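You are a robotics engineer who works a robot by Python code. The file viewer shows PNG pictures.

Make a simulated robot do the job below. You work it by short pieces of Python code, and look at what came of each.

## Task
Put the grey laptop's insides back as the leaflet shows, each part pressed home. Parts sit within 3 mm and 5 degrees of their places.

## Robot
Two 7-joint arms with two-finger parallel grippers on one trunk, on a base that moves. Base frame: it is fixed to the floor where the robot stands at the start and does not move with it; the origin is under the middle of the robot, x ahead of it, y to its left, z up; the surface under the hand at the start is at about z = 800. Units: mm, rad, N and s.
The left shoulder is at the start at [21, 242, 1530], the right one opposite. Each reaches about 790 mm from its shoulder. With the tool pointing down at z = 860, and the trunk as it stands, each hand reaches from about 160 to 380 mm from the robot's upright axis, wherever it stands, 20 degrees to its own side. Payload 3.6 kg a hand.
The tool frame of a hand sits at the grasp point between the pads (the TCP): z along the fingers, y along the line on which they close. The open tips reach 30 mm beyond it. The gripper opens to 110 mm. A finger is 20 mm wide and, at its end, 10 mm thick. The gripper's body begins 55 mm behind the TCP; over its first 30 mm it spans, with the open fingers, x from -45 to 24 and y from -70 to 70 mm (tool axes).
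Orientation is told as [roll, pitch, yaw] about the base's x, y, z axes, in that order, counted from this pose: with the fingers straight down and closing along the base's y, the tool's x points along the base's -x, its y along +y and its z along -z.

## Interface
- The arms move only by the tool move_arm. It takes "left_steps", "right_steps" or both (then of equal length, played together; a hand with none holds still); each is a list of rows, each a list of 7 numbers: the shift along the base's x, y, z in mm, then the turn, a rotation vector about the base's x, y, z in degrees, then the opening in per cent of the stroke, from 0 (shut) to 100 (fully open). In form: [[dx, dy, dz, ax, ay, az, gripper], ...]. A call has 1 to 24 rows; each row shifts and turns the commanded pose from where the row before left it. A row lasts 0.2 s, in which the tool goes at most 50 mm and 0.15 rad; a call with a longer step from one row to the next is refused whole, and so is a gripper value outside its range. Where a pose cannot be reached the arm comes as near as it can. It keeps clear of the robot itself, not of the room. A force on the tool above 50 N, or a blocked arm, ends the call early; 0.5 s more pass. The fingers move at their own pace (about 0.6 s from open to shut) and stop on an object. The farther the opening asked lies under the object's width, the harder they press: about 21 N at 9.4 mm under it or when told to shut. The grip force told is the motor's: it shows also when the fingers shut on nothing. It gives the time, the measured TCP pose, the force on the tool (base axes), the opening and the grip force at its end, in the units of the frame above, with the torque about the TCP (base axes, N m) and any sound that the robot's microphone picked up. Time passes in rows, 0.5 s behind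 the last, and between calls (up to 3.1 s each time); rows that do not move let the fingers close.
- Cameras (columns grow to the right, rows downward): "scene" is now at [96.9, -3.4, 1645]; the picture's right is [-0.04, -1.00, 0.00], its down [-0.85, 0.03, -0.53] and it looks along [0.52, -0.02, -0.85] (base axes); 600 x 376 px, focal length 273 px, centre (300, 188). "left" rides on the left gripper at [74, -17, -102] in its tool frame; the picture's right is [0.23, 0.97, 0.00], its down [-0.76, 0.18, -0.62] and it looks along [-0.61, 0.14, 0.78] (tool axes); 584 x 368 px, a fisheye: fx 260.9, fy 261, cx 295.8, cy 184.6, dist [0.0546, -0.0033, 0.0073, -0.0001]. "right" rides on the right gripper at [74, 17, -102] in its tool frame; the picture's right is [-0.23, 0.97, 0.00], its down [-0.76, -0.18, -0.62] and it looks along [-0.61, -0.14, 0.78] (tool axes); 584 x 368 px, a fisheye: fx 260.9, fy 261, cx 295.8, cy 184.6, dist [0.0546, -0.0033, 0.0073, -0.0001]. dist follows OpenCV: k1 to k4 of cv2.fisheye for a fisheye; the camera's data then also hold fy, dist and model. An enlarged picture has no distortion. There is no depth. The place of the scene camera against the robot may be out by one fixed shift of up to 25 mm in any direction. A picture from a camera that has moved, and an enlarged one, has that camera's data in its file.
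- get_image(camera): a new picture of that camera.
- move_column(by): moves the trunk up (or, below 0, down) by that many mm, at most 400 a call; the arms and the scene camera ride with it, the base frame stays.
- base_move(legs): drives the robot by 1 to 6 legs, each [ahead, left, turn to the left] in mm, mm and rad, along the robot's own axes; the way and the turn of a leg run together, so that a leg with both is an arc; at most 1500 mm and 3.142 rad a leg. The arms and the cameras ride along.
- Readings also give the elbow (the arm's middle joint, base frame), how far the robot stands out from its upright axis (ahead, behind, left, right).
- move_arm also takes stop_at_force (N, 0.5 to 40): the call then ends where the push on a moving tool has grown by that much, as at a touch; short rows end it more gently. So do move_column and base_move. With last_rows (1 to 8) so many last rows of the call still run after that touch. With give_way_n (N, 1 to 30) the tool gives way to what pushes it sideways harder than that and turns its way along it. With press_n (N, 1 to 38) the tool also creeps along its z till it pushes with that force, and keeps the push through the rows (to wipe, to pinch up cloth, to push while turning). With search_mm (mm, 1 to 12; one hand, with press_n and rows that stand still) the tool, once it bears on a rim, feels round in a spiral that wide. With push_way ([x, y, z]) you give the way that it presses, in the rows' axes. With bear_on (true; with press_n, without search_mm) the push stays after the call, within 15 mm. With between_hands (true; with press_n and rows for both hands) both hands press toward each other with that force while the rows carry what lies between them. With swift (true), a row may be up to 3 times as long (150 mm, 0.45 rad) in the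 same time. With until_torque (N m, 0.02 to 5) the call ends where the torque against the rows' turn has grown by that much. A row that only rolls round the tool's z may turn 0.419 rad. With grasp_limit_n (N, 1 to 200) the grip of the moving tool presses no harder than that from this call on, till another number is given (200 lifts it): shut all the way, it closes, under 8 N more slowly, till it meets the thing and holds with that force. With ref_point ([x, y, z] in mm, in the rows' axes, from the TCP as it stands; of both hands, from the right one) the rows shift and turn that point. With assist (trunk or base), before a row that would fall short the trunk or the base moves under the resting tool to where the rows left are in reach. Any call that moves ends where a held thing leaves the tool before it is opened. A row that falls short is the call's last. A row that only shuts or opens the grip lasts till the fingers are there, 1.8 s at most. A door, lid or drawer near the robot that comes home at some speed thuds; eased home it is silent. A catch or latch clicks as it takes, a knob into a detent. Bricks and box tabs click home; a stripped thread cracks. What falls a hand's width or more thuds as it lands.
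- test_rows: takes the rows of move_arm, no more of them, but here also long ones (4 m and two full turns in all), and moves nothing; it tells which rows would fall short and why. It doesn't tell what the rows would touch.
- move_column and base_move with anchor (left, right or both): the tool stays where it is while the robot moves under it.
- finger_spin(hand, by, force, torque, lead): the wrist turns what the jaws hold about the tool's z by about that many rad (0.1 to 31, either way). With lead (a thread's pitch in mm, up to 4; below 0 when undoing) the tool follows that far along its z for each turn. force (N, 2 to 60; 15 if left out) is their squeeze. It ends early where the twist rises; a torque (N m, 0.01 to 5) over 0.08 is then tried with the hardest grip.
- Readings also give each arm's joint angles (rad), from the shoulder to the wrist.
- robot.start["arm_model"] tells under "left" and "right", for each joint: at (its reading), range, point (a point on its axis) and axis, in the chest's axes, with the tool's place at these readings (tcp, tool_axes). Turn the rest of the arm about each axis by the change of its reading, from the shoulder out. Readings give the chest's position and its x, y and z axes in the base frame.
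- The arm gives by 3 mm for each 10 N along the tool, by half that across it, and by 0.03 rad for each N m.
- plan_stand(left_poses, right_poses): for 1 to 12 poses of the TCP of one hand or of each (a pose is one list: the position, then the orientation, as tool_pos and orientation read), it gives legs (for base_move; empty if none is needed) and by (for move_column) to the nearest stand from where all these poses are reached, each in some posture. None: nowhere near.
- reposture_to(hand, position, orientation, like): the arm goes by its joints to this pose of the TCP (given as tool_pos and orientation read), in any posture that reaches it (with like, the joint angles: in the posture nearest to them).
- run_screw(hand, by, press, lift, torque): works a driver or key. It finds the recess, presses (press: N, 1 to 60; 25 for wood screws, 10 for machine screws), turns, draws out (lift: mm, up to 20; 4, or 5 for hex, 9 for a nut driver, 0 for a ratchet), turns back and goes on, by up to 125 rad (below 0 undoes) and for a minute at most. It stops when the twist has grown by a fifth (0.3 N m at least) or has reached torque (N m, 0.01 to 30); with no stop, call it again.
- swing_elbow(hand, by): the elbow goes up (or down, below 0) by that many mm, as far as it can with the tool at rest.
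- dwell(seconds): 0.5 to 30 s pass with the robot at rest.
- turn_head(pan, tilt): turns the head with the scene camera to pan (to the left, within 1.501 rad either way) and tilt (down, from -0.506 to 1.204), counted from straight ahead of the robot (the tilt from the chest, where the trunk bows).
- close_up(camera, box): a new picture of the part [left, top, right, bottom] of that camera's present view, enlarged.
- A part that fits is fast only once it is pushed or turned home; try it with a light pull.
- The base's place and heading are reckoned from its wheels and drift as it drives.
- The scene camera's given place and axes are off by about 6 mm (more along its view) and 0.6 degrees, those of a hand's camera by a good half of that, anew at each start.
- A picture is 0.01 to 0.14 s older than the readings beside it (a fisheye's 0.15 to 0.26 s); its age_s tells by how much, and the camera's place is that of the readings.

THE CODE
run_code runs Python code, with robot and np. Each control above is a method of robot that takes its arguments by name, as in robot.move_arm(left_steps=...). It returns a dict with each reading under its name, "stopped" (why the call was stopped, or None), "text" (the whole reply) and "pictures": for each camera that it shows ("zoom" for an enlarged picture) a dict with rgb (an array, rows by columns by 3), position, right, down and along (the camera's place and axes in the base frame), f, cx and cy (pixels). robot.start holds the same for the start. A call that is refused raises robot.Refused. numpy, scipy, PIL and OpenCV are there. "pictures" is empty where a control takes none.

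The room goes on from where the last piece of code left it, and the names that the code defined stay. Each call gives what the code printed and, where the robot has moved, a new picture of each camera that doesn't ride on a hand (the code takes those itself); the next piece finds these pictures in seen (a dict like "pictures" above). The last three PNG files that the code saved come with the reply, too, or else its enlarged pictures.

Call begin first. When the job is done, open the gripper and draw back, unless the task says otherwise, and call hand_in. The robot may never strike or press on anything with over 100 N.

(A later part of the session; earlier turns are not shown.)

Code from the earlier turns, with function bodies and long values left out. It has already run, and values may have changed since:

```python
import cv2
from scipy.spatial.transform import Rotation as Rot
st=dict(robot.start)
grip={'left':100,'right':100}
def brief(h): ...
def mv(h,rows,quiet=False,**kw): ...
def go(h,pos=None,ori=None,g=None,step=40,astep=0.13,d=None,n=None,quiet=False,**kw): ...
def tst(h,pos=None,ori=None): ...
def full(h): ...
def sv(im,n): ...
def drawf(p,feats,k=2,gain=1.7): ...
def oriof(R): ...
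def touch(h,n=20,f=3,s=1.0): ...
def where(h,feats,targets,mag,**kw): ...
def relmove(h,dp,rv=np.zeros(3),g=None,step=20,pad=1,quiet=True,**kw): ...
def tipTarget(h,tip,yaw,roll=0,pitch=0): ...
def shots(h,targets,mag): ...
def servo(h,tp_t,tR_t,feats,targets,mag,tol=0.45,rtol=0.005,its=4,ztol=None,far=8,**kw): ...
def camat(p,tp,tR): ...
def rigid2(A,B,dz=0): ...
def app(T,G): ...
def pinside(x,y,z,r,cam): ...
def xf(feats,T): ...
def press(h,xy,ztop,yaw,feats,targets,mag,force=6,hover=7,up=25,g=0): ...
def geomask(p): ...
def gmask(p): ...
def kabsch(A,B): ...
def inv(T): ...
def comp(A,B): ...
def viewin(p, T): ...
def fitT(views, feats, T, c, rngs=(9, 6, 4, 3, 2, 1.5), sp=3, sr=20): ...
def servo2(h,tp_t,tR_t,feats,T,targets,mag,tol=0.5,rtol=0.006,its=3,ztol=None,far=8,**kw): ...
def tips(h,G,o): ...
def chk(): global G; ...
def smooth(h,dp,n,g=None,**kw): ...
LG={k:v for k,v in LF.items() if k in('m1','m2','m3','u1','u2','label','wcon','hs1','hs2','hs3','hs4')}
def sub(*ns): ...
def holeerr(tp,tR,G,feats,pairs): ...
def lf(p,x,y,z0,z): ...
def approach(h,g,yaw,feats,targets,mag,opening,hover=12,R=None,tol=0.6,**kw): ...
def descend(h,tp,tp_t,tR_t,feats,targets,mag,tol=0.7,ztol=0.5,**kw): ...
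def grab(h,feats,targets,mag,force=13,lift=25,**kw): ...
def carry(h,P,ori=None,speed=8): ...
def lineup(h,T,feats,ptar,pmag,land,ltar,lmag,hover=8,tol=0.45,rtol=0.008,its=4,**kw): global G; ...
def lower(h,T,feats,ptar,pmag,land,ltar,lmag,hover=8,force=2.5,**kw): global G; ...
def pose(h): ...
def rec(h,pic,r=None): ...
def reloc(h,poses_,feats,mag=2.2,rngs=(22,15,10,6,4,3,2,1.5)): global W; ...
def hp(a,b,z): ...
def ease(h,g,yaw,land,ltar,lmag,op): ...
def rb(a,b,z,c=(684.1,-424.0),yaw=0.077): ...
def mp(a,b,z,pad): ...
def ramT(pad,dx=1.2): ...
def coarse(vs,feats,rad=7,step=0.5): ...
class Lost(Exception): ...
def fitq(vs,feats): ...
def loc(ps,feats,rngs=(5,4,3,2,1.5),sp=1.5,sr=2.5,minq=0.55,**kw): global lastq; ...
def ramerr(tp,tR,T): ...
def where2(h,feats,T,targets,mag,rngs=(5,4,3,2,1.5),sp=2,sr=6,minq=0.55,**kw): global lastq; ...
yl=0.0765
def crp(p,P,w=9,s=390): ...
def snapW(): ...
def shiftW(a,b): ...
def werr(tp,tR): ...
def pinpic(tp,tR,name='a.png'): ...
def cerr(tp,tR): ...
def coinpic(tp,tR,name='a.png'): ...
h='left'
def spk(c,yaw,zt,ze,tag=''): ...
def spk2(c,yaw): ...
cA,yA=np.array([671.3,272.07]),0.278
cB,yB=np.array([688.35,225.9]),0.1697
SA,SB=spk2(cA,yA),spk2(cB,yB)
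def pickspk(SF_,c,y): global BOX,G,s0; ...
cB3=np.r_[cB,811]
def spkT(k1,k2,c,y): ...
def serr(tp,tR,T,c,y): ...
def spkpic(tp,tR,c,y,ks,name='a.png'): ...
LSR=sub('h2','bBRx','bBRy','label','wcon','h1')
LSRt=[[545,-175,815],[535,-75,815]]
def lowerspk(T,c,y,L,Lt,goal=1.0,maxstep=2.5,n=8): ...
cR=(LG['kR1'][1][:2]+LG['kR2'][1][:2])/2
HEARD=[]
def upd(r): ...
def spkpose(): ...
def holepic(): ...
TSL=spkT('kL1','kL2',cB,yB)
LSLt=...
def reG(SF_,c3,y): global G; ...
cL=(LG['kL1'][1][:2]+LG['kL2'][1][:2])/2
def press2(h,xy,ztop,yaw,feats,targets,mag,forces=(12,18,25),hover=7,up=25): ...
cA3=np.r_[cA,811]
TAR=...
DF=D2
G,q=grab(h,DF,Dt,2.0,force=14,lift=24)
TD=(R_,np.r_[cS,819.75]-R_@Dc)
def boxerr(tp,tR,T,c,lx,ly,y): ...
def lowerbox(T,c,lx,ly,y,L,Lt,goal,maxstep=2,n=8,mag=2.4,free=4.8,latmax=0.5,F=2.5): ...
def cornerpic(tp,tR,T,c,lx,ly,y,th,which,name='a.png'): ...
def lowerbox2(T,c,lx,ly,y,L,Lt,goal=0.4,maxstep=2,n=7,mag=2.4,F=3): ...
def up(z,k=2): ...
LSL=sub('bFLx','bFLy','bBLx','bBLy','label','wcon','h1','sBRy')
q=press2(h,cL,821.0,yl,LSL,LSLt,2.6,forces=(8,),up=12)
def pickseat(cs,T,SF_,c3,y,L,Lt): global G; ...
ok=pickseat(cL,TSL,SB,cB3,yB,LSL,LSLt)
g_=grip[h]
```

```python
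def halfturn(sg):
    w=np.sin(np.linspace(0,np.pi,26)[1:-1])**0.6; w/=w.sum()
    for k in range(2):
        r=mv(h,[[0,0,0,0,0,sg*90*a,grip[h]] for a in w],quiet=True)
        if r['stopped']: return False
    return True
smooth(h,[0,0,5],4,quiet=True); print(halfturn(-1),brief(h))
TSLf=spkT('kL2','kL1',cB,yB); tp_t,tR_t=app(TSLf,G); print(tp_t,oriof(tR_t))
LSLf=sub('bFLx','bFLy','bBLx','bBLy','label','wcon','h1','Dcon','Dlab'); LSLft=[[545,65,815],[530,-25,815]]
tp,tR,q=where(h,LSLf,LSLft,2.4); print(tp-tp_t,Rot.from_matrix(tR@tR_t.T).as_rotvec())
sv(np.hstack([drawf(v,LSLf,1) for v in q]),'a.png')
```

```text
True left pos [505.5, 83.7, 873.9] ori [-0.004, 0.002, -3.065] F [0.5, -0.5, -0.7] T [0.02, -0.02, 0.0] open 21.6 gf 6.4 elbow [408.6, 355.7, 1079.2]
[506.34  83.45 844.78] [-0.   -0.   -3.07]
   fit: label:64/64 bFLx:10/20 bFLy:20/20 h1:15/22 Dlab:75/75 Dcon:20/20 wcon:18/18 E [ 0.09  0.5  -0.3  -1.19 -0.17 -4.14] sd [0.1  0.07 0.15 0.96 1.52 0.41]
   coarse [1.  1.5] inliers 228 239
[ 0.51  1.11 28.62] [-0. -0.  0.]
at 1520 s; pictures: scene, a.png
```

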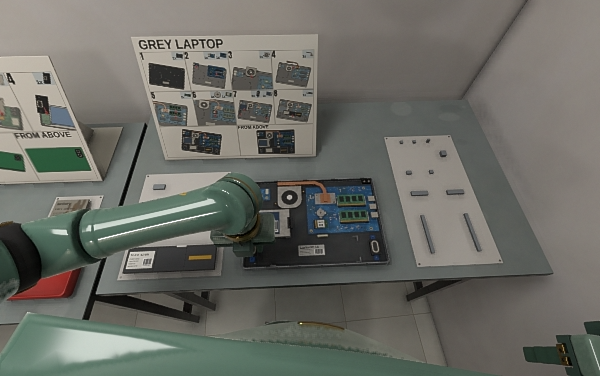

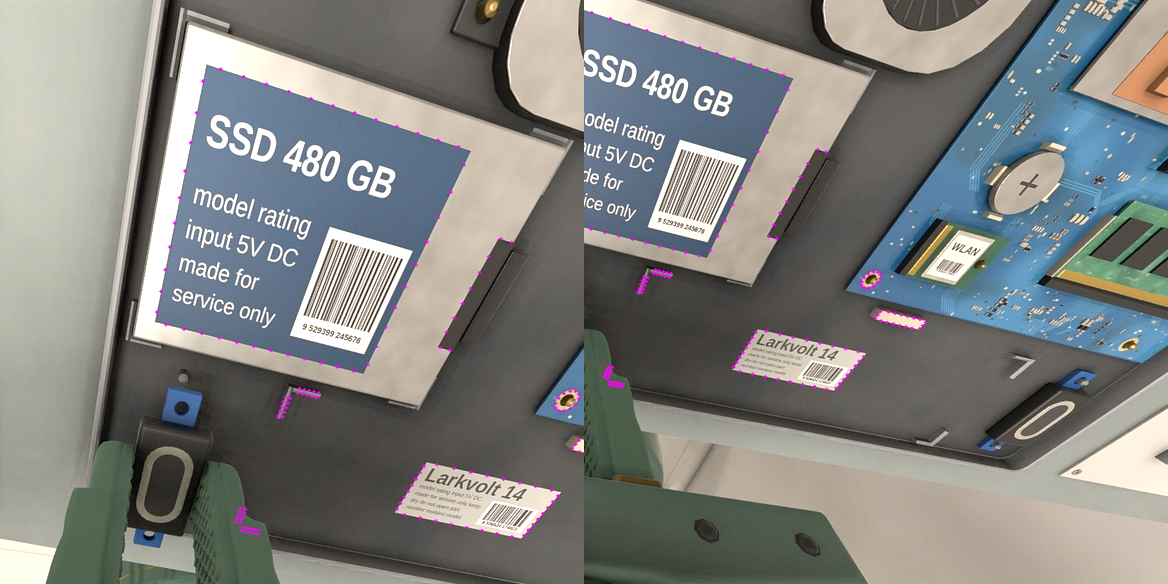

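```python
def seatspk(T,SF_,c,y,L,Lt,F=5):
    tp_t,tR_t=app(T,G)
    tp,tR,q=where(h,L,Lt,2.6,verbose=False)
    relmove(h,tp_t+[0,0,10.5]-tp,Rot.from_matrix(tR_t@tR.T).as_rotvec(),step=2,stop_at_force=2.5)
    tp,tR,q=servo(h,tp_t+[0,0,9],tR_t,L,Lt,2.6,tol=0.4,rtol=0.007,its=4,ztol=1.2)
    tp,tR,q=lowerspk(T,c,y,L,Lt,goal=0.6,maxstep=2,n=10)
    e=serr(tp,tR,T,c,y)
    if e[:,2].mean()>1.5:
        tp,tR,q=lowerspk(T,c,y,L,Lt,goal=0.6,maxstep=1.5,n=5); e=serr(tp,tR,T,c,y)
    if e[:,2].mean()>1.5: print('not down'); return tp,tR,q
    r=mv(h,[[0,0,0,0,0,0,grip[h]]]*10,press_n=F)
    tp,tR,q=where(h,L,Lt,2.6,verbose=False); print('pressed',serr(tp,tR,T,c,y).ravel(),HEARD)
    return tp,tR,q
tp,tR,q=seatspk(TSLf,SB,cB,yB,LSLf,LSLft)
spkpic(tp,tR,cB,yB,('kL2','kL1'))
```

```text
fit: label:55/55 bFLx:10/20 bFLy:13/20 Dlab:59/59 Dcon:20/20 wcon:18/18 h1:7/12 E [ 0.24  0.53 -0.12 -2.46  0.97 -2.93] sd [0.07 0.05 0.14 0.91 1.36 0.42]
   coarse [-0.5  0. ] inliers 193 204
   err [-0.25  0.21 -2.01] [ 0.7  2.6 -1.4]
   err [-0.67  0.13 -0.23] [ 0.7  2.5 -1.6]
   err [0.22 0.15 0.16] [ 1.1  3.1 -1.5]
[-0.08 -0.21  8.76 -0.09 -0.13  8.91]
[ 0.29 -0.23  7.13  0.28 -0.15  7.24] 823.1650000000001
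[0.22 0.44 4.56 0.22 0.49 4.69] 820.605
[ 0.25 -0.3   3.71  0.24 -0.23  3.85] 819.7625
[ 0.16 -0.17  0.78  0.15 -0.1   0.95] 816.8449999999999
left pos [506.0, 83.2, 844.9] ori [-0.004, 0.003, -3.063] F [0.6, -0.4, -1.0] T [-0.01, -0.02, -0.01] open 21.6 gf 6.3 elbow [401.2, 350.0, 1071.6]
left pos [505.7, 83.5, 844.6] ori [-0.004, 0.003, -3.063] F [-1.1, 1.4, 6.1] T [0.0, 0.0, 0.0] open 21.6 gf 6.0 elbow [398.1, 350.9, 1067.9]
pressed [ 0.26 -0.03 -0.46  0.26  0.04 -0.34] [(None, 'heard: snap')]
at 1537 s; pictures: scene, a.png
```

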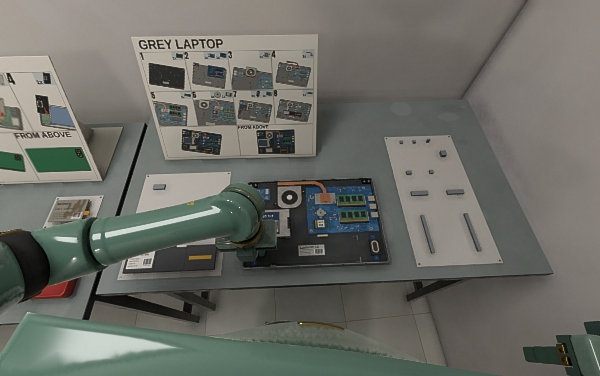

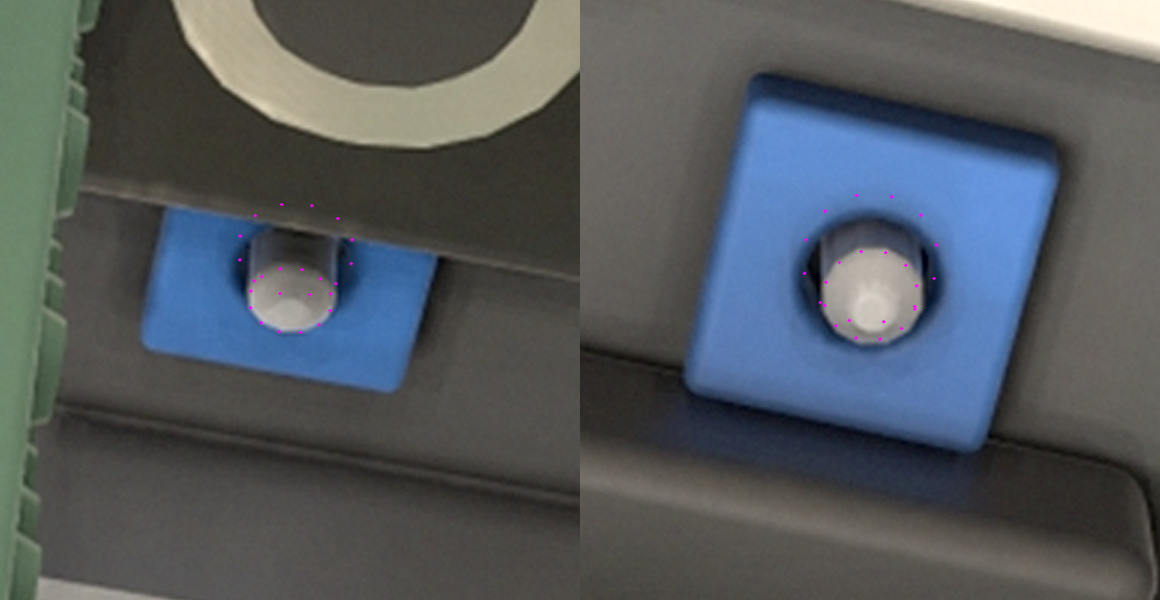

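```python
def liftoff(SF_,c3,y):
    for k in range(3):
        r=relmove(h,[0,0,3],step=0.5,stop_at_force=9)
        if r['stopped']: print('pull stopped',brief(h)); return False
    smooth(h,[0,0,19],8,quiet=True); reG(SF_,c3,y); print(brief(h)); return True
if liftoff(SB,cB3,yB):
    print(halfturn(1),brief(h))
    P_=G[0]+[-12,8,0]
    t=tst(h,np.r_[P_[:2],872],oriof(G[1])); print(t)
    carry(h,np.r_[P_[:2],872],oriof(G[1]),speed=9)
    go(h,np.r_[P_[:2],P_[2]+7],step=4,quiet=True,stop_at_force=3)
    r=touch(h,22,2.2,0.5)
    tpB,oB=pose(h); print(tpB,oB,G[0])
    sv(cv2.resize(full(h)['rgb'],None,fx=2,fy=2),'a.png')
```

```text
fit: ro:12/12 ri:12/12 re:6/6 rj:6/6 hF:8/8 hB:7/12 E [-0.26 -0.09 -0.55 -0.23  3.4  -2.8 ] sd [0.16 0.12 0.43 2.92 5.8  2.62]
[ 0.23  0.01 25.28] [ -2.66   3.4  166.9 ]
left pos [506.0, 83.4, 869.8] ori [-0.004, 0.002, -3.063] F [0.5, -0.6, -0.5] T [0.0, 0.0, 0.0] open 21.6 gf 5.8 elbow [409.2, 355.3, 1078.3]
True left pos [504.8, 83.4, 870.4] ori [-0.007, 0.002, 0.077] F [-0.2, -0.2, -0.7] T [0.01, 0.01, 0.03] open 21.6 gf 6.1 elbow [339.2, 317.6, 1030.1]
every row is in reach
left pos [677.0, 235.3, 873.4] ori [-0.003, 0.001, 0.16] F [0.5, -0.3, 0.0] T [-0.03, 0.0, -0.01] open 21.6 gf 6.5 elbow [411.6, 346.7, 1078.8]
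  >> stopped in row 17 (left hand): the force on the tool changed by as much as was asked; the commanded pose now lies on the row's line, as far along as the tool got
left pos [676.5, 234.3, 835.7] ori [-0.003, 0.001, 0.16] F [-0.2, 0.0, 1.3] T [0.03, -0.03, -0.01] open 21.6 gf 5.8 elbow [408.1, 337.9, 1069.2]
[676.95 233.03 836.  ] [-0.    0.    0.16] [688.58 225.91 836.28]
at 1567 s; pictures: scene, a.png
```

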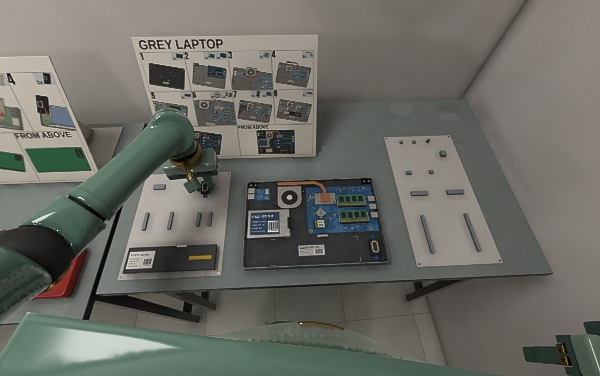

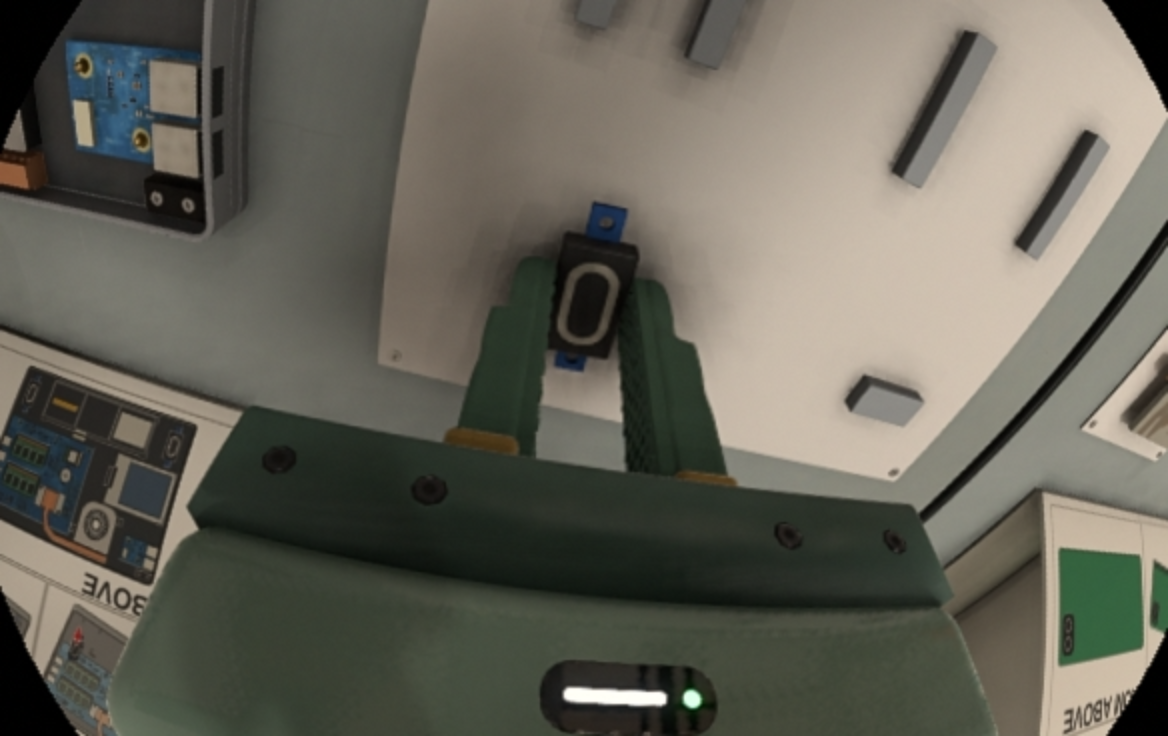

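```python
cB2=cB+(tpB-G[0])[:2]; yB2=yB+oB[2]-oriof(G[1])[2]; print(cB2,yB2)
mv(h,[[0,0,0,0,0,0,30/1.1]]*5,quiet=True); relmove(h,[0,0,40],step=6)
print(tst(h,[528,-192,872],[0,0,yl])); go(h,[528,-192,872],[0,0,yl],quiet=True)
ok=pickseat(cR,TAR,SA,cA3,yA,LSR,LSRt); print(ok)
sv(cv2.resize(full(h)['rgb'],None,fx=2,fy=2),'a.png')
```

```text
[676.72 233.02] 0.16244355163051127
every row is in reach
   fit: wcon:28/28 bBRx:10/20 bBRy:10/20 h2:12/12 label:32/32 h1:11/12 E [ 0.36 -0.33  0.08  2.01  0.46 -0.55] sd [0.11 0.09 0.21 1.09 1.7  0.75]
   coarse [0.5 0.5] inliers 103 124
   err [ 0.3   0.86 -0.22] [ 0.1 -4.7  1.5]
   err [0.07 0.11 0.5 ] [-0.8  4.   1.3]
[ 0.21 -0.46  6.11]
[0.86 0.19 3.86]
[0.35 0.75 1.79]
[-0.15 -0.82 -0.53]
[ 0.01  0.14 -0.05]
left pos [526.1, -192.2, 845.0] ori [-0.002, -0.003, 0.078] F [-0.3, 0.1, 1.0] T [-0.01, 0.01, -0.04] open 21.3 gf 6.2 elbow [433.2, 81.5, 1073.8]
   fit: ro:12/12 ri:12/12 re:6/6 rj:6/6 hF:9/12 hB:6/9 E [-0.07  0.66 -0.03 -0.68  2.79 -0.87] sd [0.17 0.14 0.43 2.94 6.01 3.09]
[ 0.05 -0.02 27.42] [ -2.89   2.87 277.13]
   fit: ro:12/12 ri:12/12 re:6/6 rj:6/6 hF:9/9 hB:7/11 E [-0.07  0.01  0.1  -0.61 -2.25 -3.53] sd [0.17 0.14 0.44 2.92 5.83 2.59]
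[-0.1  -0.03 27.51] [ -4.2   -2.   274.47]
slip [-0.14 -0.01  0.1 ] left pos [528.2, -191.0, 868.2] ori [-0.002, -0.003, 0.078] F [-0.3, 0.6, 0.2] T [-0.02, -0.01, -0.01] open 21.3 gf 6.4 elbow [436.1, 83.7, 1073.3]
True
at 1599 s; pictures: scene, a.png
```

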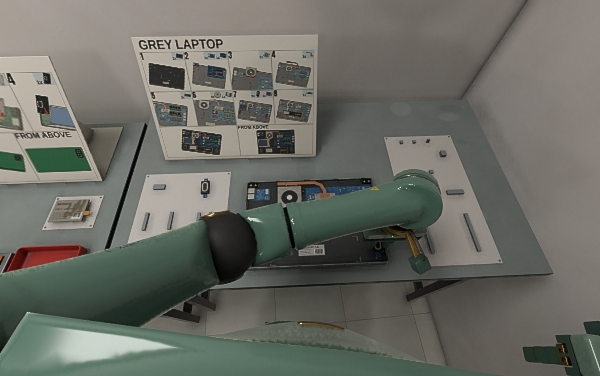

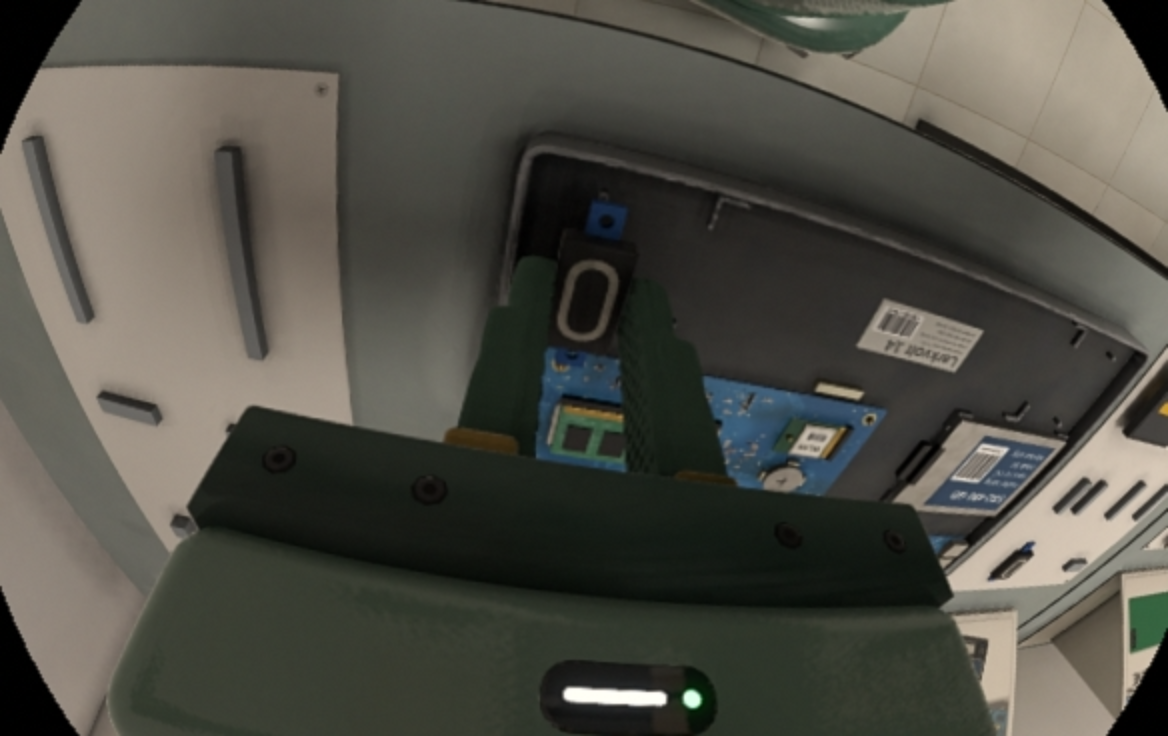

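```python
TAL=spkT('kL1','kL2',cA,yA); tp_t,tR_t=app(TAL,G); print(tp_t,oriof(tR_t))
carry(h,np.r_[tp_t[:2],869],oriof(tR_t),speed=8)
tp,tR,q=seatspk(TAL,SA,cA,yA,LSL,LSLt,F=4)
spkpic(tp,tR,cA,yA,('kL1','kL2'))
```

```text
[506.7   83.5  846.46] [-0.   -0.    0.07]
left pos [506.3, 82.9, 870.1] ori [-0.004, -0.002, 0.076] F [0.6, -0.5, -0.3] T [0.0, -0.01, -0.01] open 21.3 gf 6.2 elbow [395.0, 352.5, 1071.4]
   fit: sBRy:10/20 bFLx:15/15 bFLy:10/20 bBLx:14/20 bBLy:10/20 label:32/32 wcon:18/18 h1:12/12 E [ 0.39 -0.07 -0.19  0.41 -0.58 -3.31] sd [0.14 0.06 0.28 1.45 1.85 0.84]
   coarse [0. 2.] inliers 131 157
   err [ 0.25  0.11 -0.85] [ 6.8  1.8 -0. ]
[-0.02 -0.39  9.96 -0.02 -0.34  9.91]
[0.23 0.69 8.7  0.22 0.77 8.65] 826.335
[0.18 0.61 8.66 0.17 0.67 8.6 ] 826.2875
[-0.64 -0.49  8.33 -0.64 -0.43  8.29] 825.97
[ 0.42 -0.47  8.09  0.42 -0.45  8.04] 825.73
[-0.81  0.32  5.91 -0.81  0.4   5.9 ] 823.5674999999999
[-0.76  0.31  5.91 -0.77  0.4   5.89] 823.5575
[0.33 0.3  6.68 0.33 0.37 6.66] 824.335
  >> stopped in row 4 (left hand): the force on the tool changed by as much as was asked; the commanded pose now lies on the row's line, as far along as the tool got
[ 0.44 -0.72  5.98  0.43 -0.69  5.96] 823.6324999999999
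left pos [507.8, 83.3, 852.0] ori [-0.009, -0.002, 0.078] F [-0.6, 1.4, 0.6] T [0.07, 0.03, -0.03] open 21.3 gf 5.5 elbow [389.0, 350.7, 1065.8]
[ 0.45 -0.74  6.01  0.44 -0.72  5.98]
[0.6  0.08 5.61 0.59 0.19 5.63] 823.2825
[0.59 0.15 5.59 0.58 0.26 5.61] 823.265
[-0.56  0.12  5.38 -0.56  0.14  5.31] 823.0050000000001
[-0.18 -0.01  3.9  -0.18  0.07  3.85] 821.535
[0.04 0.   2.66 0.03 0.1  2.64] 820.3100000000001
left pos [506.0, 83.7, 848.4] ori [-0.011, -0.002, 0.078] F [-0.1, -0.1, -0.1] T [-0.05, 0.03, -0.02] open 21.3 gf 6.0 elbow [389.4, 347.3, 1065.2]
not down
at 1629 s; pictures: scene, a.png
```

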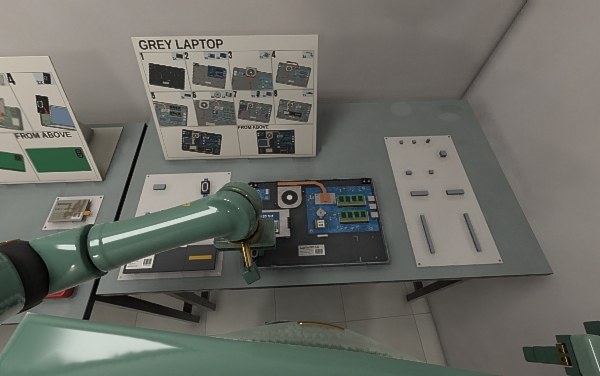

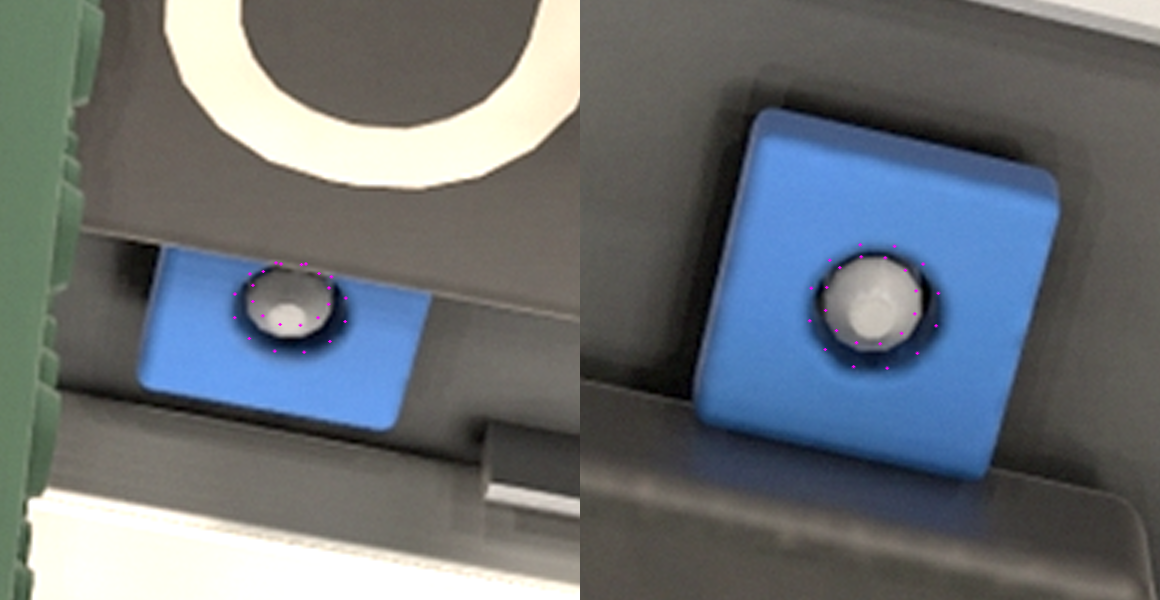

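```python
tp,tR,q=lowerspk(TAL,cA,yA,LSL,LSLt,goal=0.5,maxstep=1.5,n=4)
mv(h,[[0,0,0,0,0,0,24.8/1.1]]*6)
r=relmove(h,[0,0,14],step=1.5); print(brief(h))
mv(h,[[0,0,0,0,0,0,0]]*6,grasp_limit_n=16,quiet=True)
q=press2(h,cL,820.8,yl,LSL,LSLt,2.6,forces=(6,12))
sv(np.hstack([drawf(v,LSL,1) for v in q]),'a.png'); print(HEARD)
```

```text
[0.08 0.03 2.68 0.07 0.13 2.65]
[-0.77 -0.08  0.94 -0.77 -0.04  0.93] 818.5999999999999
left pos [505.7, 84.1, 846.7] ori [-0.011, -0.002, 0.078] F [0.1, 0.5, -0.9] T [-0.02, 0.02, 0.06] open 21.3 gf 6.0 elbow [389.5, 350.0, 1064.1]
left pos [505.9, 84.0, 847.1] ori [-0.011, -0.002, 0.078] F [-1.5, 0.1, -0.3] T [0.01, -0.02, 0.03] open 24.4 gf 0.0 elbow [389.5, 350.0, 1064.1]
left pos [504.2, 83.8, 861.3] ori [-0.011, -0.002, 0.078] F [0.8, -0.3, 0.2] T [0.01, -0.02, -0.02] open 24.4 gf 0.1 elbow [393.4, 353.9, 1072.1]
   fit: sBRy:13/20 bFLx:20/20 bFLy:10/20 bBLx:17/20 bBLy:13/20 label:32/32 wcon:18/18 h1:12/12 E [ 0.43  0.55  0.47  0.88 -0.42 -3.92] sd [0.15 0.06 0.28 1.48 1.83 0.85]
   coarse [-0.5  2. ] inliers 147 162
   err [-0.39  0.07 -0.46] [1.  1.  4.8]
  >> stopped in row 15 (left hand): the force on the tool changed by as much as was asked; the commanded pose now lies on the row's line, as far along as the tool got
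left pos [506.6, 84.4, 848.4] ori [-0.002, -0.002, 0.078] F [-1.2, 1.3, 4.9] T [0.04, 0.06, 0.03] open 0.0 gf 16.6 elbow [394.6, 345.2, 1063.0]
left pos [506.7, 84.3, 848.4] ori [0.0, -0.001, 0.078] F [0.9, -0.2, 1.7] T [0.03, 0.01, 0.01] open 0.0 gf 16.1 elbow [394.6, 345.2, 1063.0]
6 tip [506.76  83.09 820.94]
left pos [506.8, 84.3, 848.4] ori [0.0, -0.001, 0.078] F [-0.3, 1.3, 10.3] T [0.06, 0.04, 0.02] open 0.0 gf 16.4 elbow [394.6, 345.2, 1063.0]
12 tip [506.81  83.09 820.87]
[(None, 'heard: snap')]
at 1650 s; pictures: scene, a.png
```

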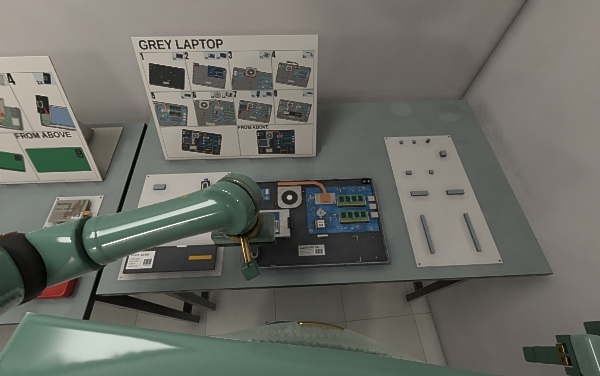

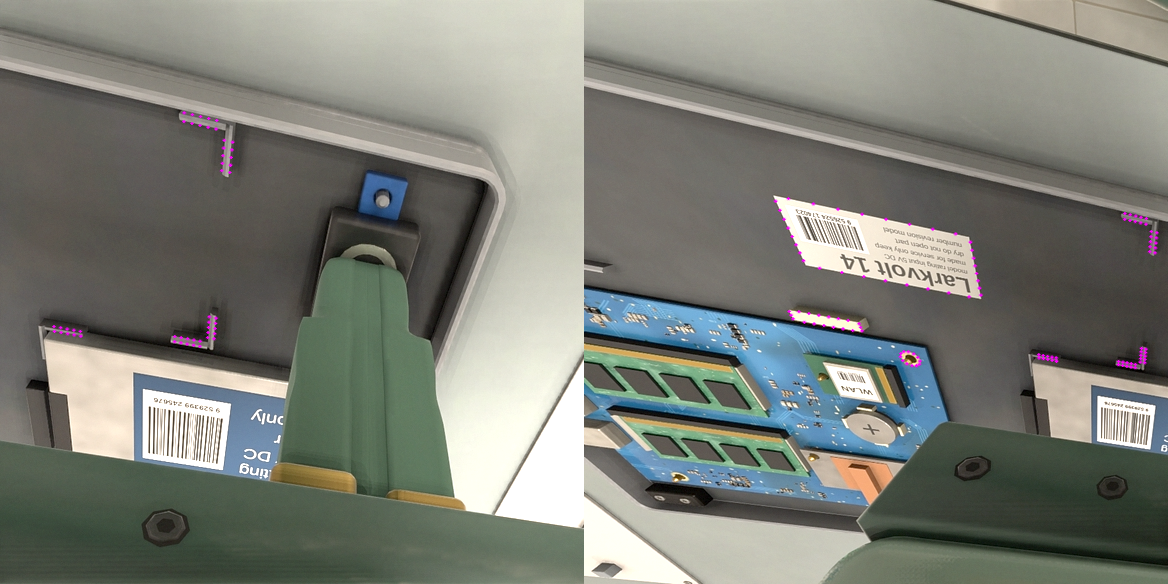

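```python
go(h,[600,180,900],[0,0,0.16],g=30/1.1,quiet=True)
SB2=spk2(cB2,yB2); cB23=np.r_[cB2,811]
q=pickspk(SB2,cB2,yB2)
relmove(h,[0,0,-0.8])
G,q=grab(h,SB2,[cB23],2.8,force=8,lift=32)
if G is not None:
    reG(SB2,cB23,yB2)
    carry(h,[540,20,872],[0,0,yl],speed=9); print(halfturn(-1))
    TBRf=spkT('kR2','kR1',cB2,yB2); tp_t,tR_t=app(TBRf,G); print(tp_t,oriof(tR_t),tst(h,np.r_[tp_t[:2],870],oriof(tR_t)))
    carry(h,np.r_[tp_t[:2],870],oriof(tR_t),speed=8)
    LSRf=sub('h2','bFRx','bFRy','bBRx','bBRy','label','wcon','h1','R2c0','R2c1','R2c2','R2c3'); LSRft=[[565,-170,815],[540,-75,815]]
    tp,tR,q=where(h,LSRf,LSRft,2.6); print(tp-tp_t)
    sv(np.hstack([drawf(v,LSRf,1) for v in q]),'a.png')
```

```text
every row is in reach
   fit: ro:12/12 ri:12/12 re:6/6 rj:6/6 hF:9/12 hB:12/12 E [ 0.26  0.02  0.74 -0.07  0.45 -1.83] sd [0.15 0.12 0.34 2.45 2.36 1.73]
   coarse [0.  0.5] inliers 57 60
   err [-0.79  0.48 -0.59] [-4.1 -2.8 -5.3]
   err [-0.4   0.01 -0.06] [-1.5 -4.7 -1.8]
   fit: ro:12/12 ri:12/12 re:6/6 rj:6/6 hF:8/12 hB:12/12 E [ 0.72  0.71 -0.8  -0.05  0.85 -2.07] sd [0.14 0.09 0.3  2.44 2.33 1.7 ]
   coarse [-0.5 -1. ] inliers 57 60
   err [-0.01 -0.58 -0.63] [-1.9 -4.  -0.7]
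[676.61 233.65 809.63] [0.   0.   0.16] left pos [677.3, 234.1, 837.7] ori [0.002, 0.003, 0.163] F [0.7, 0.3, -0.4] T [0.0, 0.01, 0.0] open 30.2 gf 0.1 elbow [432.0, 366.7, 1103.5]
left pos [676.6, 234.8, 835.3] ori [0.002, 0.005, 0.165] F [-0.5, 0.6, 0.2] T [0.01, 0.0, 0.0] open 21.4 gf 7.4 elbow [431.8, 367.6, 1106.8]
   fit: ro:12/12 ri:12/12 re:6/6 rj:6/6 hF:9/10 hB:12/12 E [ 0.79  0.23 -0.42 -1.83  4.31 -6.14] sd [0.15 0.16 0.37 6.51 4.93 2.17]
   coarse [0.  1.5] inliers 58 60
after 4 mm [-0.06  0.    0.12] [-1.98  1.26 -0.06]
   fit: ro:12/12 ri:12/12 re:6/6 rj:6/6 hF:7/7 hB:10/12 E [ 0.21  0.1  -0.4  -0.41 -2.17 -1.63] sd [0.14 0.17 0.36 6.66 4.92 2.51]
after lift [ 0.15  0.11 -0.28] [-2.72 -0.81 -1.7 ]
left pos [676.3, 234.1, 868.0] ori [0.002, 0.003, 0.165] F [0.3, -0.2, -1.1] T [0.0, -0.02, 0.01] open 21.4 gf 7.4 elbow [434.9, 379.1, 1114.9]
   fit: ro:12/12 ri:12/12 re:6/6 rj:6/6 hF:7/7 hB:10/12 E [ 0.21  0.04 -0.24 -0.04  2.88 -5.81] sd [0.14 0.11 0.39 2.91 5.64 2.53]
[ 1.34  0.28 25.57] [ -2.58   2.85 156.63]
left pos [539.2, 21.1, 871.4] ori [-0.002, -0.001, 0.072] F [-0.4, -0.1, 0.7] T [0.0, -0.02, -0.01] open 21.4 gf 7.6 elbow [428.1, 287.6, 1058.2]
True
[ 526.47 -192.16  844.52] [-0.    0.   -3.07] every row is in reach
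left pos [526.2, -188.9, 870.2] ori [0.001, -0.004, -3.073] F [-0.3, 0.1, -0.7] T [-0.02, -0.01, -0.01] open 21.4 gf 7.6 elbow [474.3, 92.5, 1102.6]
   fit: bFRx:15/20 bFRy:10/13 bBRx:0/3 bBRy:4/9 h2:3/11 R2c0:22/27 R2c1:23/23 R2c2:10/14 R2c3:7/11 label:32/32 wcon:18/18 h1:10/12 E [-0.02 -0.05 -0.11 -0.75  1.79 -1.08] sd [0.1  0.08 0.17 1.21 1.74 0.56]
   coarse [1.5 1. ] inliers 163 199
[ 1.62  2.07 26.72]
at 1691 s; pictures: scene, a.png
```

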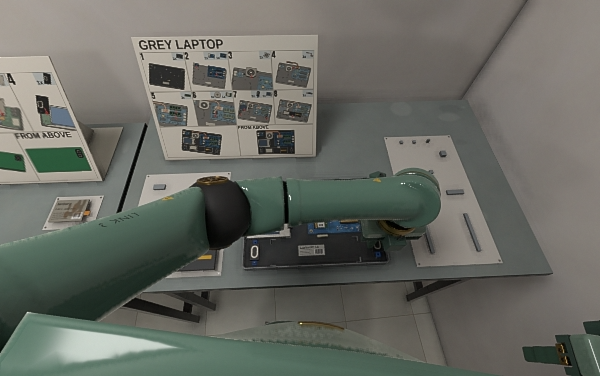

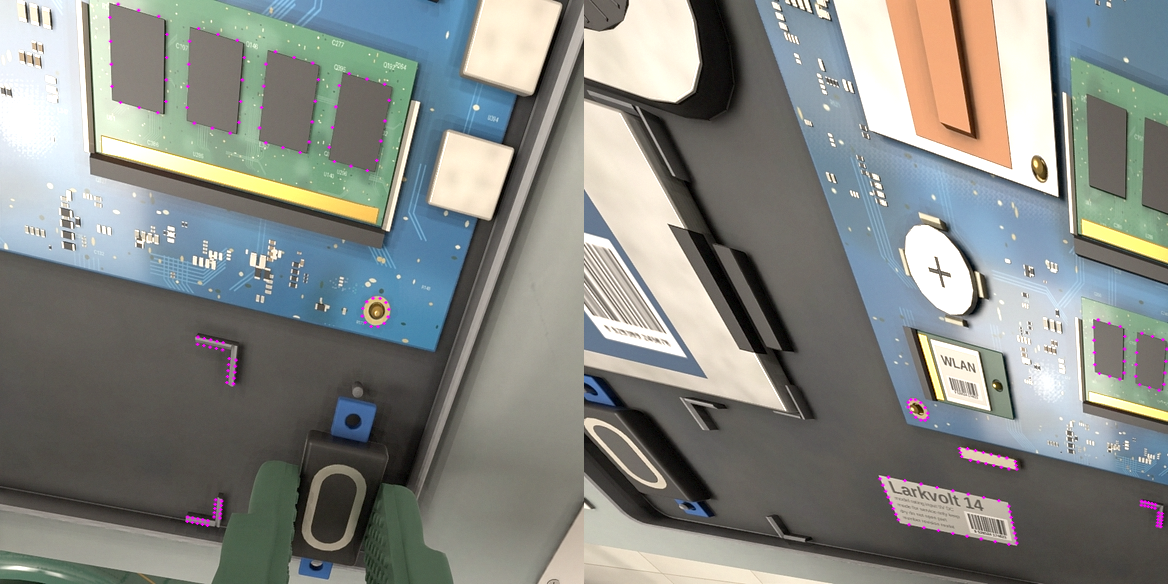

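```python
LSRf=sub('h2','bFRx','bFRy','bBRy','label','wcon','h1'); LSRft=[[550,-170,815],[535,-85,815]]
tp,tR,q=seatspk(TBRf,SB2,cB2,yB2,LSRf,LSRft,F=6)
spkpic(tp,tR,cB2,yB2,('kR2','kR1'))
```

```text
fit: bFRx:18/20 bFRy:6/20 bBRy:10/10 h2:12/12 label:32/32 wcon:18/18 h1:12/12 E [-0.04 -0.25  0.4   0.34 -0.87 -1.96] sd [0.11 0.08 0.23 1.47 1.81 0.7 ]
   coarse [1.  1.5] inliers 115 124
   err [-0.27  0.43 -1.12] [-2.4  3.   0.3]
   err [-0.42  0.66 -0.67] [-2.7  2.8  0.2]
   err [ 0.39 -0.27 -0.23] [-3.   4.  -0.2]
   err [ 0.32 -0.    0.16] [-2.9  4.1  0.2]
[-0.11  0.16  8.68 -0.11  0.16  8.9 ]
[-0.25 -0.39  6.66 -0.25 -0.41  6.91] 822.4975
  >> stopped in row 4 (left hand): the force on the tool changed by as much as was asked; the commanded pose now lies on the row's line, as far along as the tool got
[0.33 0.36 5.69 0.33 0.36 5.97] 821.5450000000001
left pos [524.9, -191.7, 850.1] ori [-0.004, 0.008, -3.068] F [2.6, -0.6, -0.5] T [0.0, -0.09, -0.01] open 21.4 gf 6.9 elbow [463.2, 87.3, 1099.7]
[0.33 0.36 5.69 0.33 0.35 5.99]
[0.37 0.22 4.42 0.37 0.19 4.75] 820.2975
[0.4  0.09 2.6  0.4  0.09 2.95] 818.485
  >> stopped in row 2 (left hand): the force on the tool changed by as much as was asked; the commanded pose now lies on the row's line, as far along as the tool got
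[0.4  0.02 2.73 0.4  0.01 3.07] 818.6125000000001
left pos [525.5, -192.1, 847.2] ori [-0.004, 0.008, -3.068] F [3.2, 0.5, 0.6] T [0.0, -0.13, 0.05] open 21.4 gf 7.9 elbow [464.1, 82.3, 1098.2]
not down
at 1708 s; pictures: scene, a.png
```

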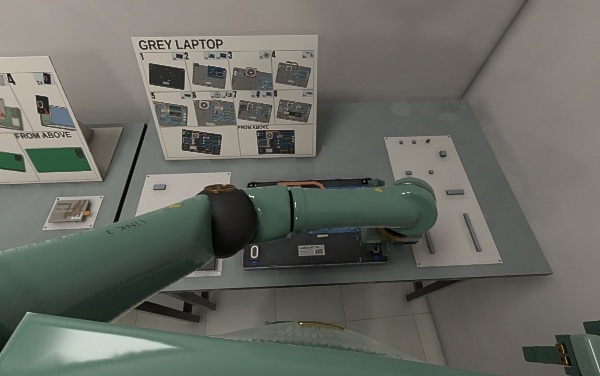

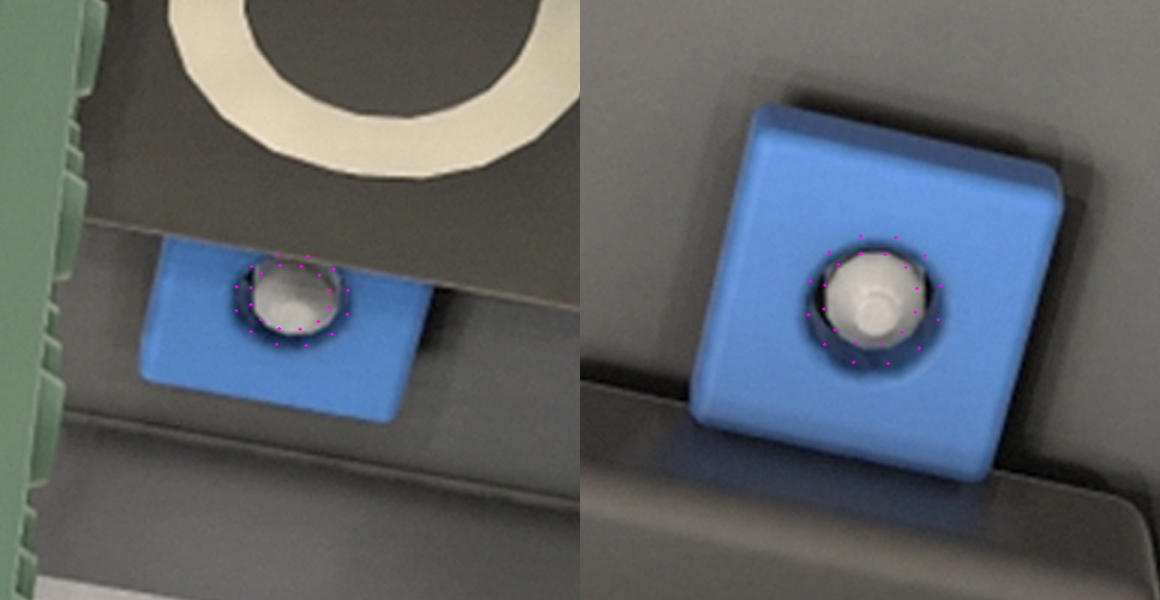

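```python
relmove(h,[0.7,0,0],pad=3,quiet=False)
r=relmove(h,[0,0,-2.2],step=0.5,pad=3,stop_at_force=3,quiet=False)
r=mv(h,[[0,0,0,0,0,0,grip[h]]]*12,press_n=6)
tp,tR,q=where(h,LSRf,LSRft,2.6,verbose=False); print('pressed',serr(tp,tR,TBRf,cB2,yB2).ravel(),HEARD)
spkpic(tp,tR,cB2,yB2,('kR2','kR1'))
```

```text
left pos [525.5, -192.1, 847.1] ori [-0.004, 0.008, -3.068] F [2.2, 0.3, -0.1] T [-0.01, -0.08, 0.0] open 21.4 gf 7.8 elbow [464.1, 82.3, 1098.2]
left pos [525.9, -192.4, 845.5] ori [-0.004, 0.008, -3.068] F [2.4, 1.0, 0.7] T [0.0, -0.1, -0.03] open 21.4 gf 7.5 elbow [464.1, 82.3, 1098.2]
left pos [525.8, -192.6, 845.0] ori [-0.004, 0.008, -3.068] F [2.7, 1.2, 6.3] T [0.09, -0.05, -0.01] open 21.4 gf 7.4 elbow [463.3, 82.7, 1098.8]
pressed [ 0.39 -0.29  0.76  0.39 -0.29  1.09] [(None, 'heard: snap')]
at 1714 s; pictures: scene, a.png
```

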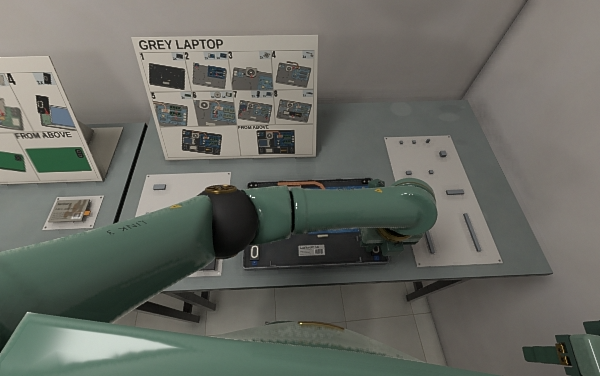

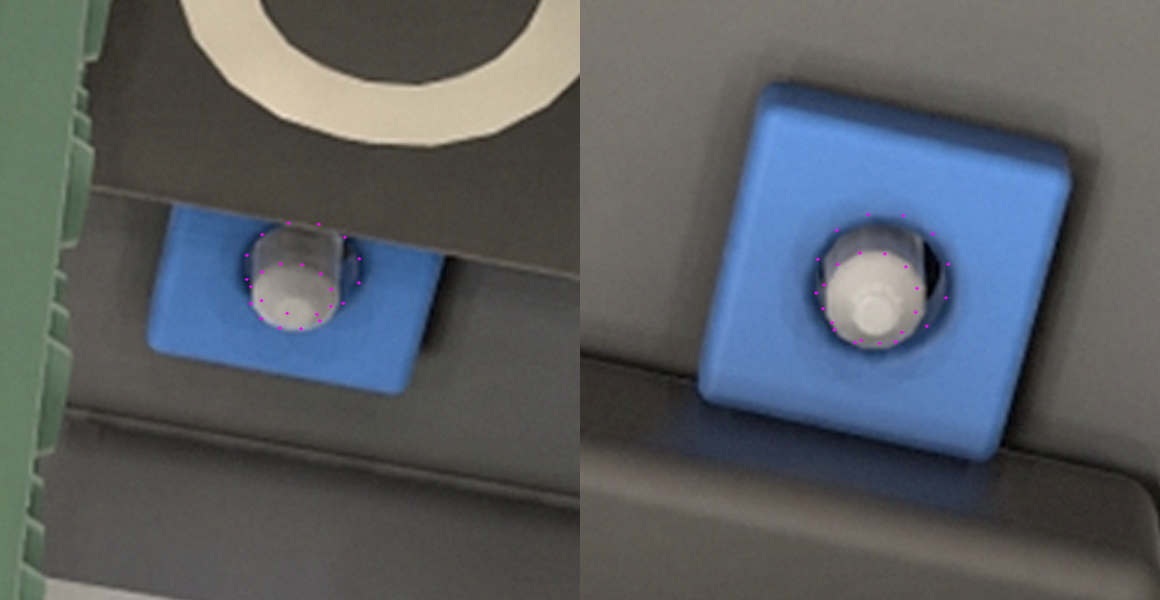

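```python
relmove(h,[0.6,0,0.8],pad=2,quiet=False)
if liftoff(SB2,cB23,yB2):
    carry(h,[540,-60,872],speed=9); print(halfturn(1),brief(h))
    TBR=spkT('kR1','kR2',cB2,yB2); tp_t,tR_t=app(TBR,G); print(tp_t,oriof(tR_t),tst(h,np.r_[tp_t[:2],869],oriof(tR_t)))
    carry(h,np.r_[tp_t[:2],869],oriof(tR_t),speed=8)
    L0=sub('bBRx','bBRy','label','wcon','h1')
    tp,tR,q=where(h,L0,LSRt,2.6); print(tp-tp_t)
    relmove(h,tp_t+[0,0,11]-tp,Rot.from_matrix(tR_t@tR.T).as_rotvec(),step=2,stop_at_force=2.5)
    tp,tR,q=servo(h,tp_t+[0,0,9],tR_t,LSR,LSRt,2.6,tol=0.4,rtol=0.007,its=4,ztol=1.2)
    tp,tR,q=lowerspk(TBR,cB2,yB2,LSR,LSRt,goal=3.5,maxstep=2)
    spkpic(tp,tR,cB2,yB2,('kR1','kR2'))
```

```text
left pos [525.9, -192.7, 845.0] ori [-0.004, 0.007, -3.065] F [1.1, 1.8, 4.4] T [0.04, -0.03, 0.01] open 21.4 gf 7.8 elbow [463.3, 82.7, 1098.8]
   fit: ro:12/12 ri:12/12 re:6/6 rj:6/6 hF:8/8 hB:6/12 E [-0.25 -0.12  0.53 -0.16  4.3  -3.75] sd [0.16 0.12 0.42 2.92 5.84 2.69]
[ 1.01  0.16 26.11] [ -2.47   4.27 158.69]
left pos [527.2, -192.2, 872.7] ori [-0.004, 0.006, -3.069] F [0.4, -0.2, 0.2] T [0.01, 0.01, -0.03] open 21.4 gf 7.8 elbow [472.7, 89.5, 1101.1]
left pos [539.8, -58.7, 871.5] ori [-0.004, 0.006, -3.069] F [0.0, -0.8, 0.1] T [0.0, -0.01, -0.01] open 21.4 gf 7.6 elbow [488.2, 222.2, 1089.2]
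True left pos [538.8, -57.9, 870.6] ori [-0.004, 0.001, 0.07] F [-0.2, 0.0, -0.5] T [-0.01, 0.03, -0.01] open 21.4 gf 7.8 elbow [434.0, 212.6, 1044.7]
[ 528.86 -191.93  845.06] [-0.    0.    0.07] every row is in reach
left pos [529.2, -191.5, 869.6] ori [-0.004, 0.001, 0.068] F [0.1, -0.2, 0.5] T [0.03, -0.01, 0.02] open 21.4 gf 7.2 elbow [432.9, 81.3, 1071.3]
   fit: wcon:32/32 bBRx:10/20 bBRy:10/20 label:32/32 h1:11/12 E [-0.06 -1.12  0.96  1.9   0.17 -1.45] sd [0.14 0.11 0.4  1.83 1.95 0.8 ]
   coarse [1.5 1.5] inliers 93 114
[ 1.12 -0.18 24.19]
   fit: wcon:28/28 bBRx:10/20 bBRy:10/20 h2:12/12 label:32/32 h1:11/12 E [ 0.52 -0.1  -0.11  1.75  0.83 -0.01] sd [0.11 0.08 0.21 1.09 1.72 0.74]
   coarse [1.  0.5] inliers 103 124
   err [-0.07  0.19 -2.35] [-0.  -2.1 -1.6]
   err [ 0.79  0.5  -0.08] [ 0.8 -3.3 -1.9]
   err [-0.42 -0.67  0.36] [ 1.  -3.  -1.2]
   err [ 0.44 -0.25  0.91] [-0.6 -1.9 -2. ]
   err [ 0.28 -0.06  0.18] [-0.1 -2.2 -1.7]
[-0.37  0.13  8.74 -0.36  0.04  8.84]
[ 0.43 -0.25  7.78  0.44 -0.32  7.95] 824.1225000000001
[0.41 0.76 5.76 0.42 0.66 5.9 ] 822.085
[-0.41 -0.49  5.45 -0.4  -0.57  5.57] 821.765
[-0.39 -0.42  5.39 -0.38 -0.51  5.52] 821.7149999999999
[ 0.33 -0.04  2.42  0.34 -0.14  2.56] 818.75
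left pos [527.6, -191.9, 847.9] ori [-0.002, 0.006, 0.075] F [0.1, -0.3, -0.9] T [0.0, 0.04, 0.01] open 21.4 gf 7.0 elbow [430.6, 81.0, 1076.6]
at 1755 s; pictures: scene, a.png
```

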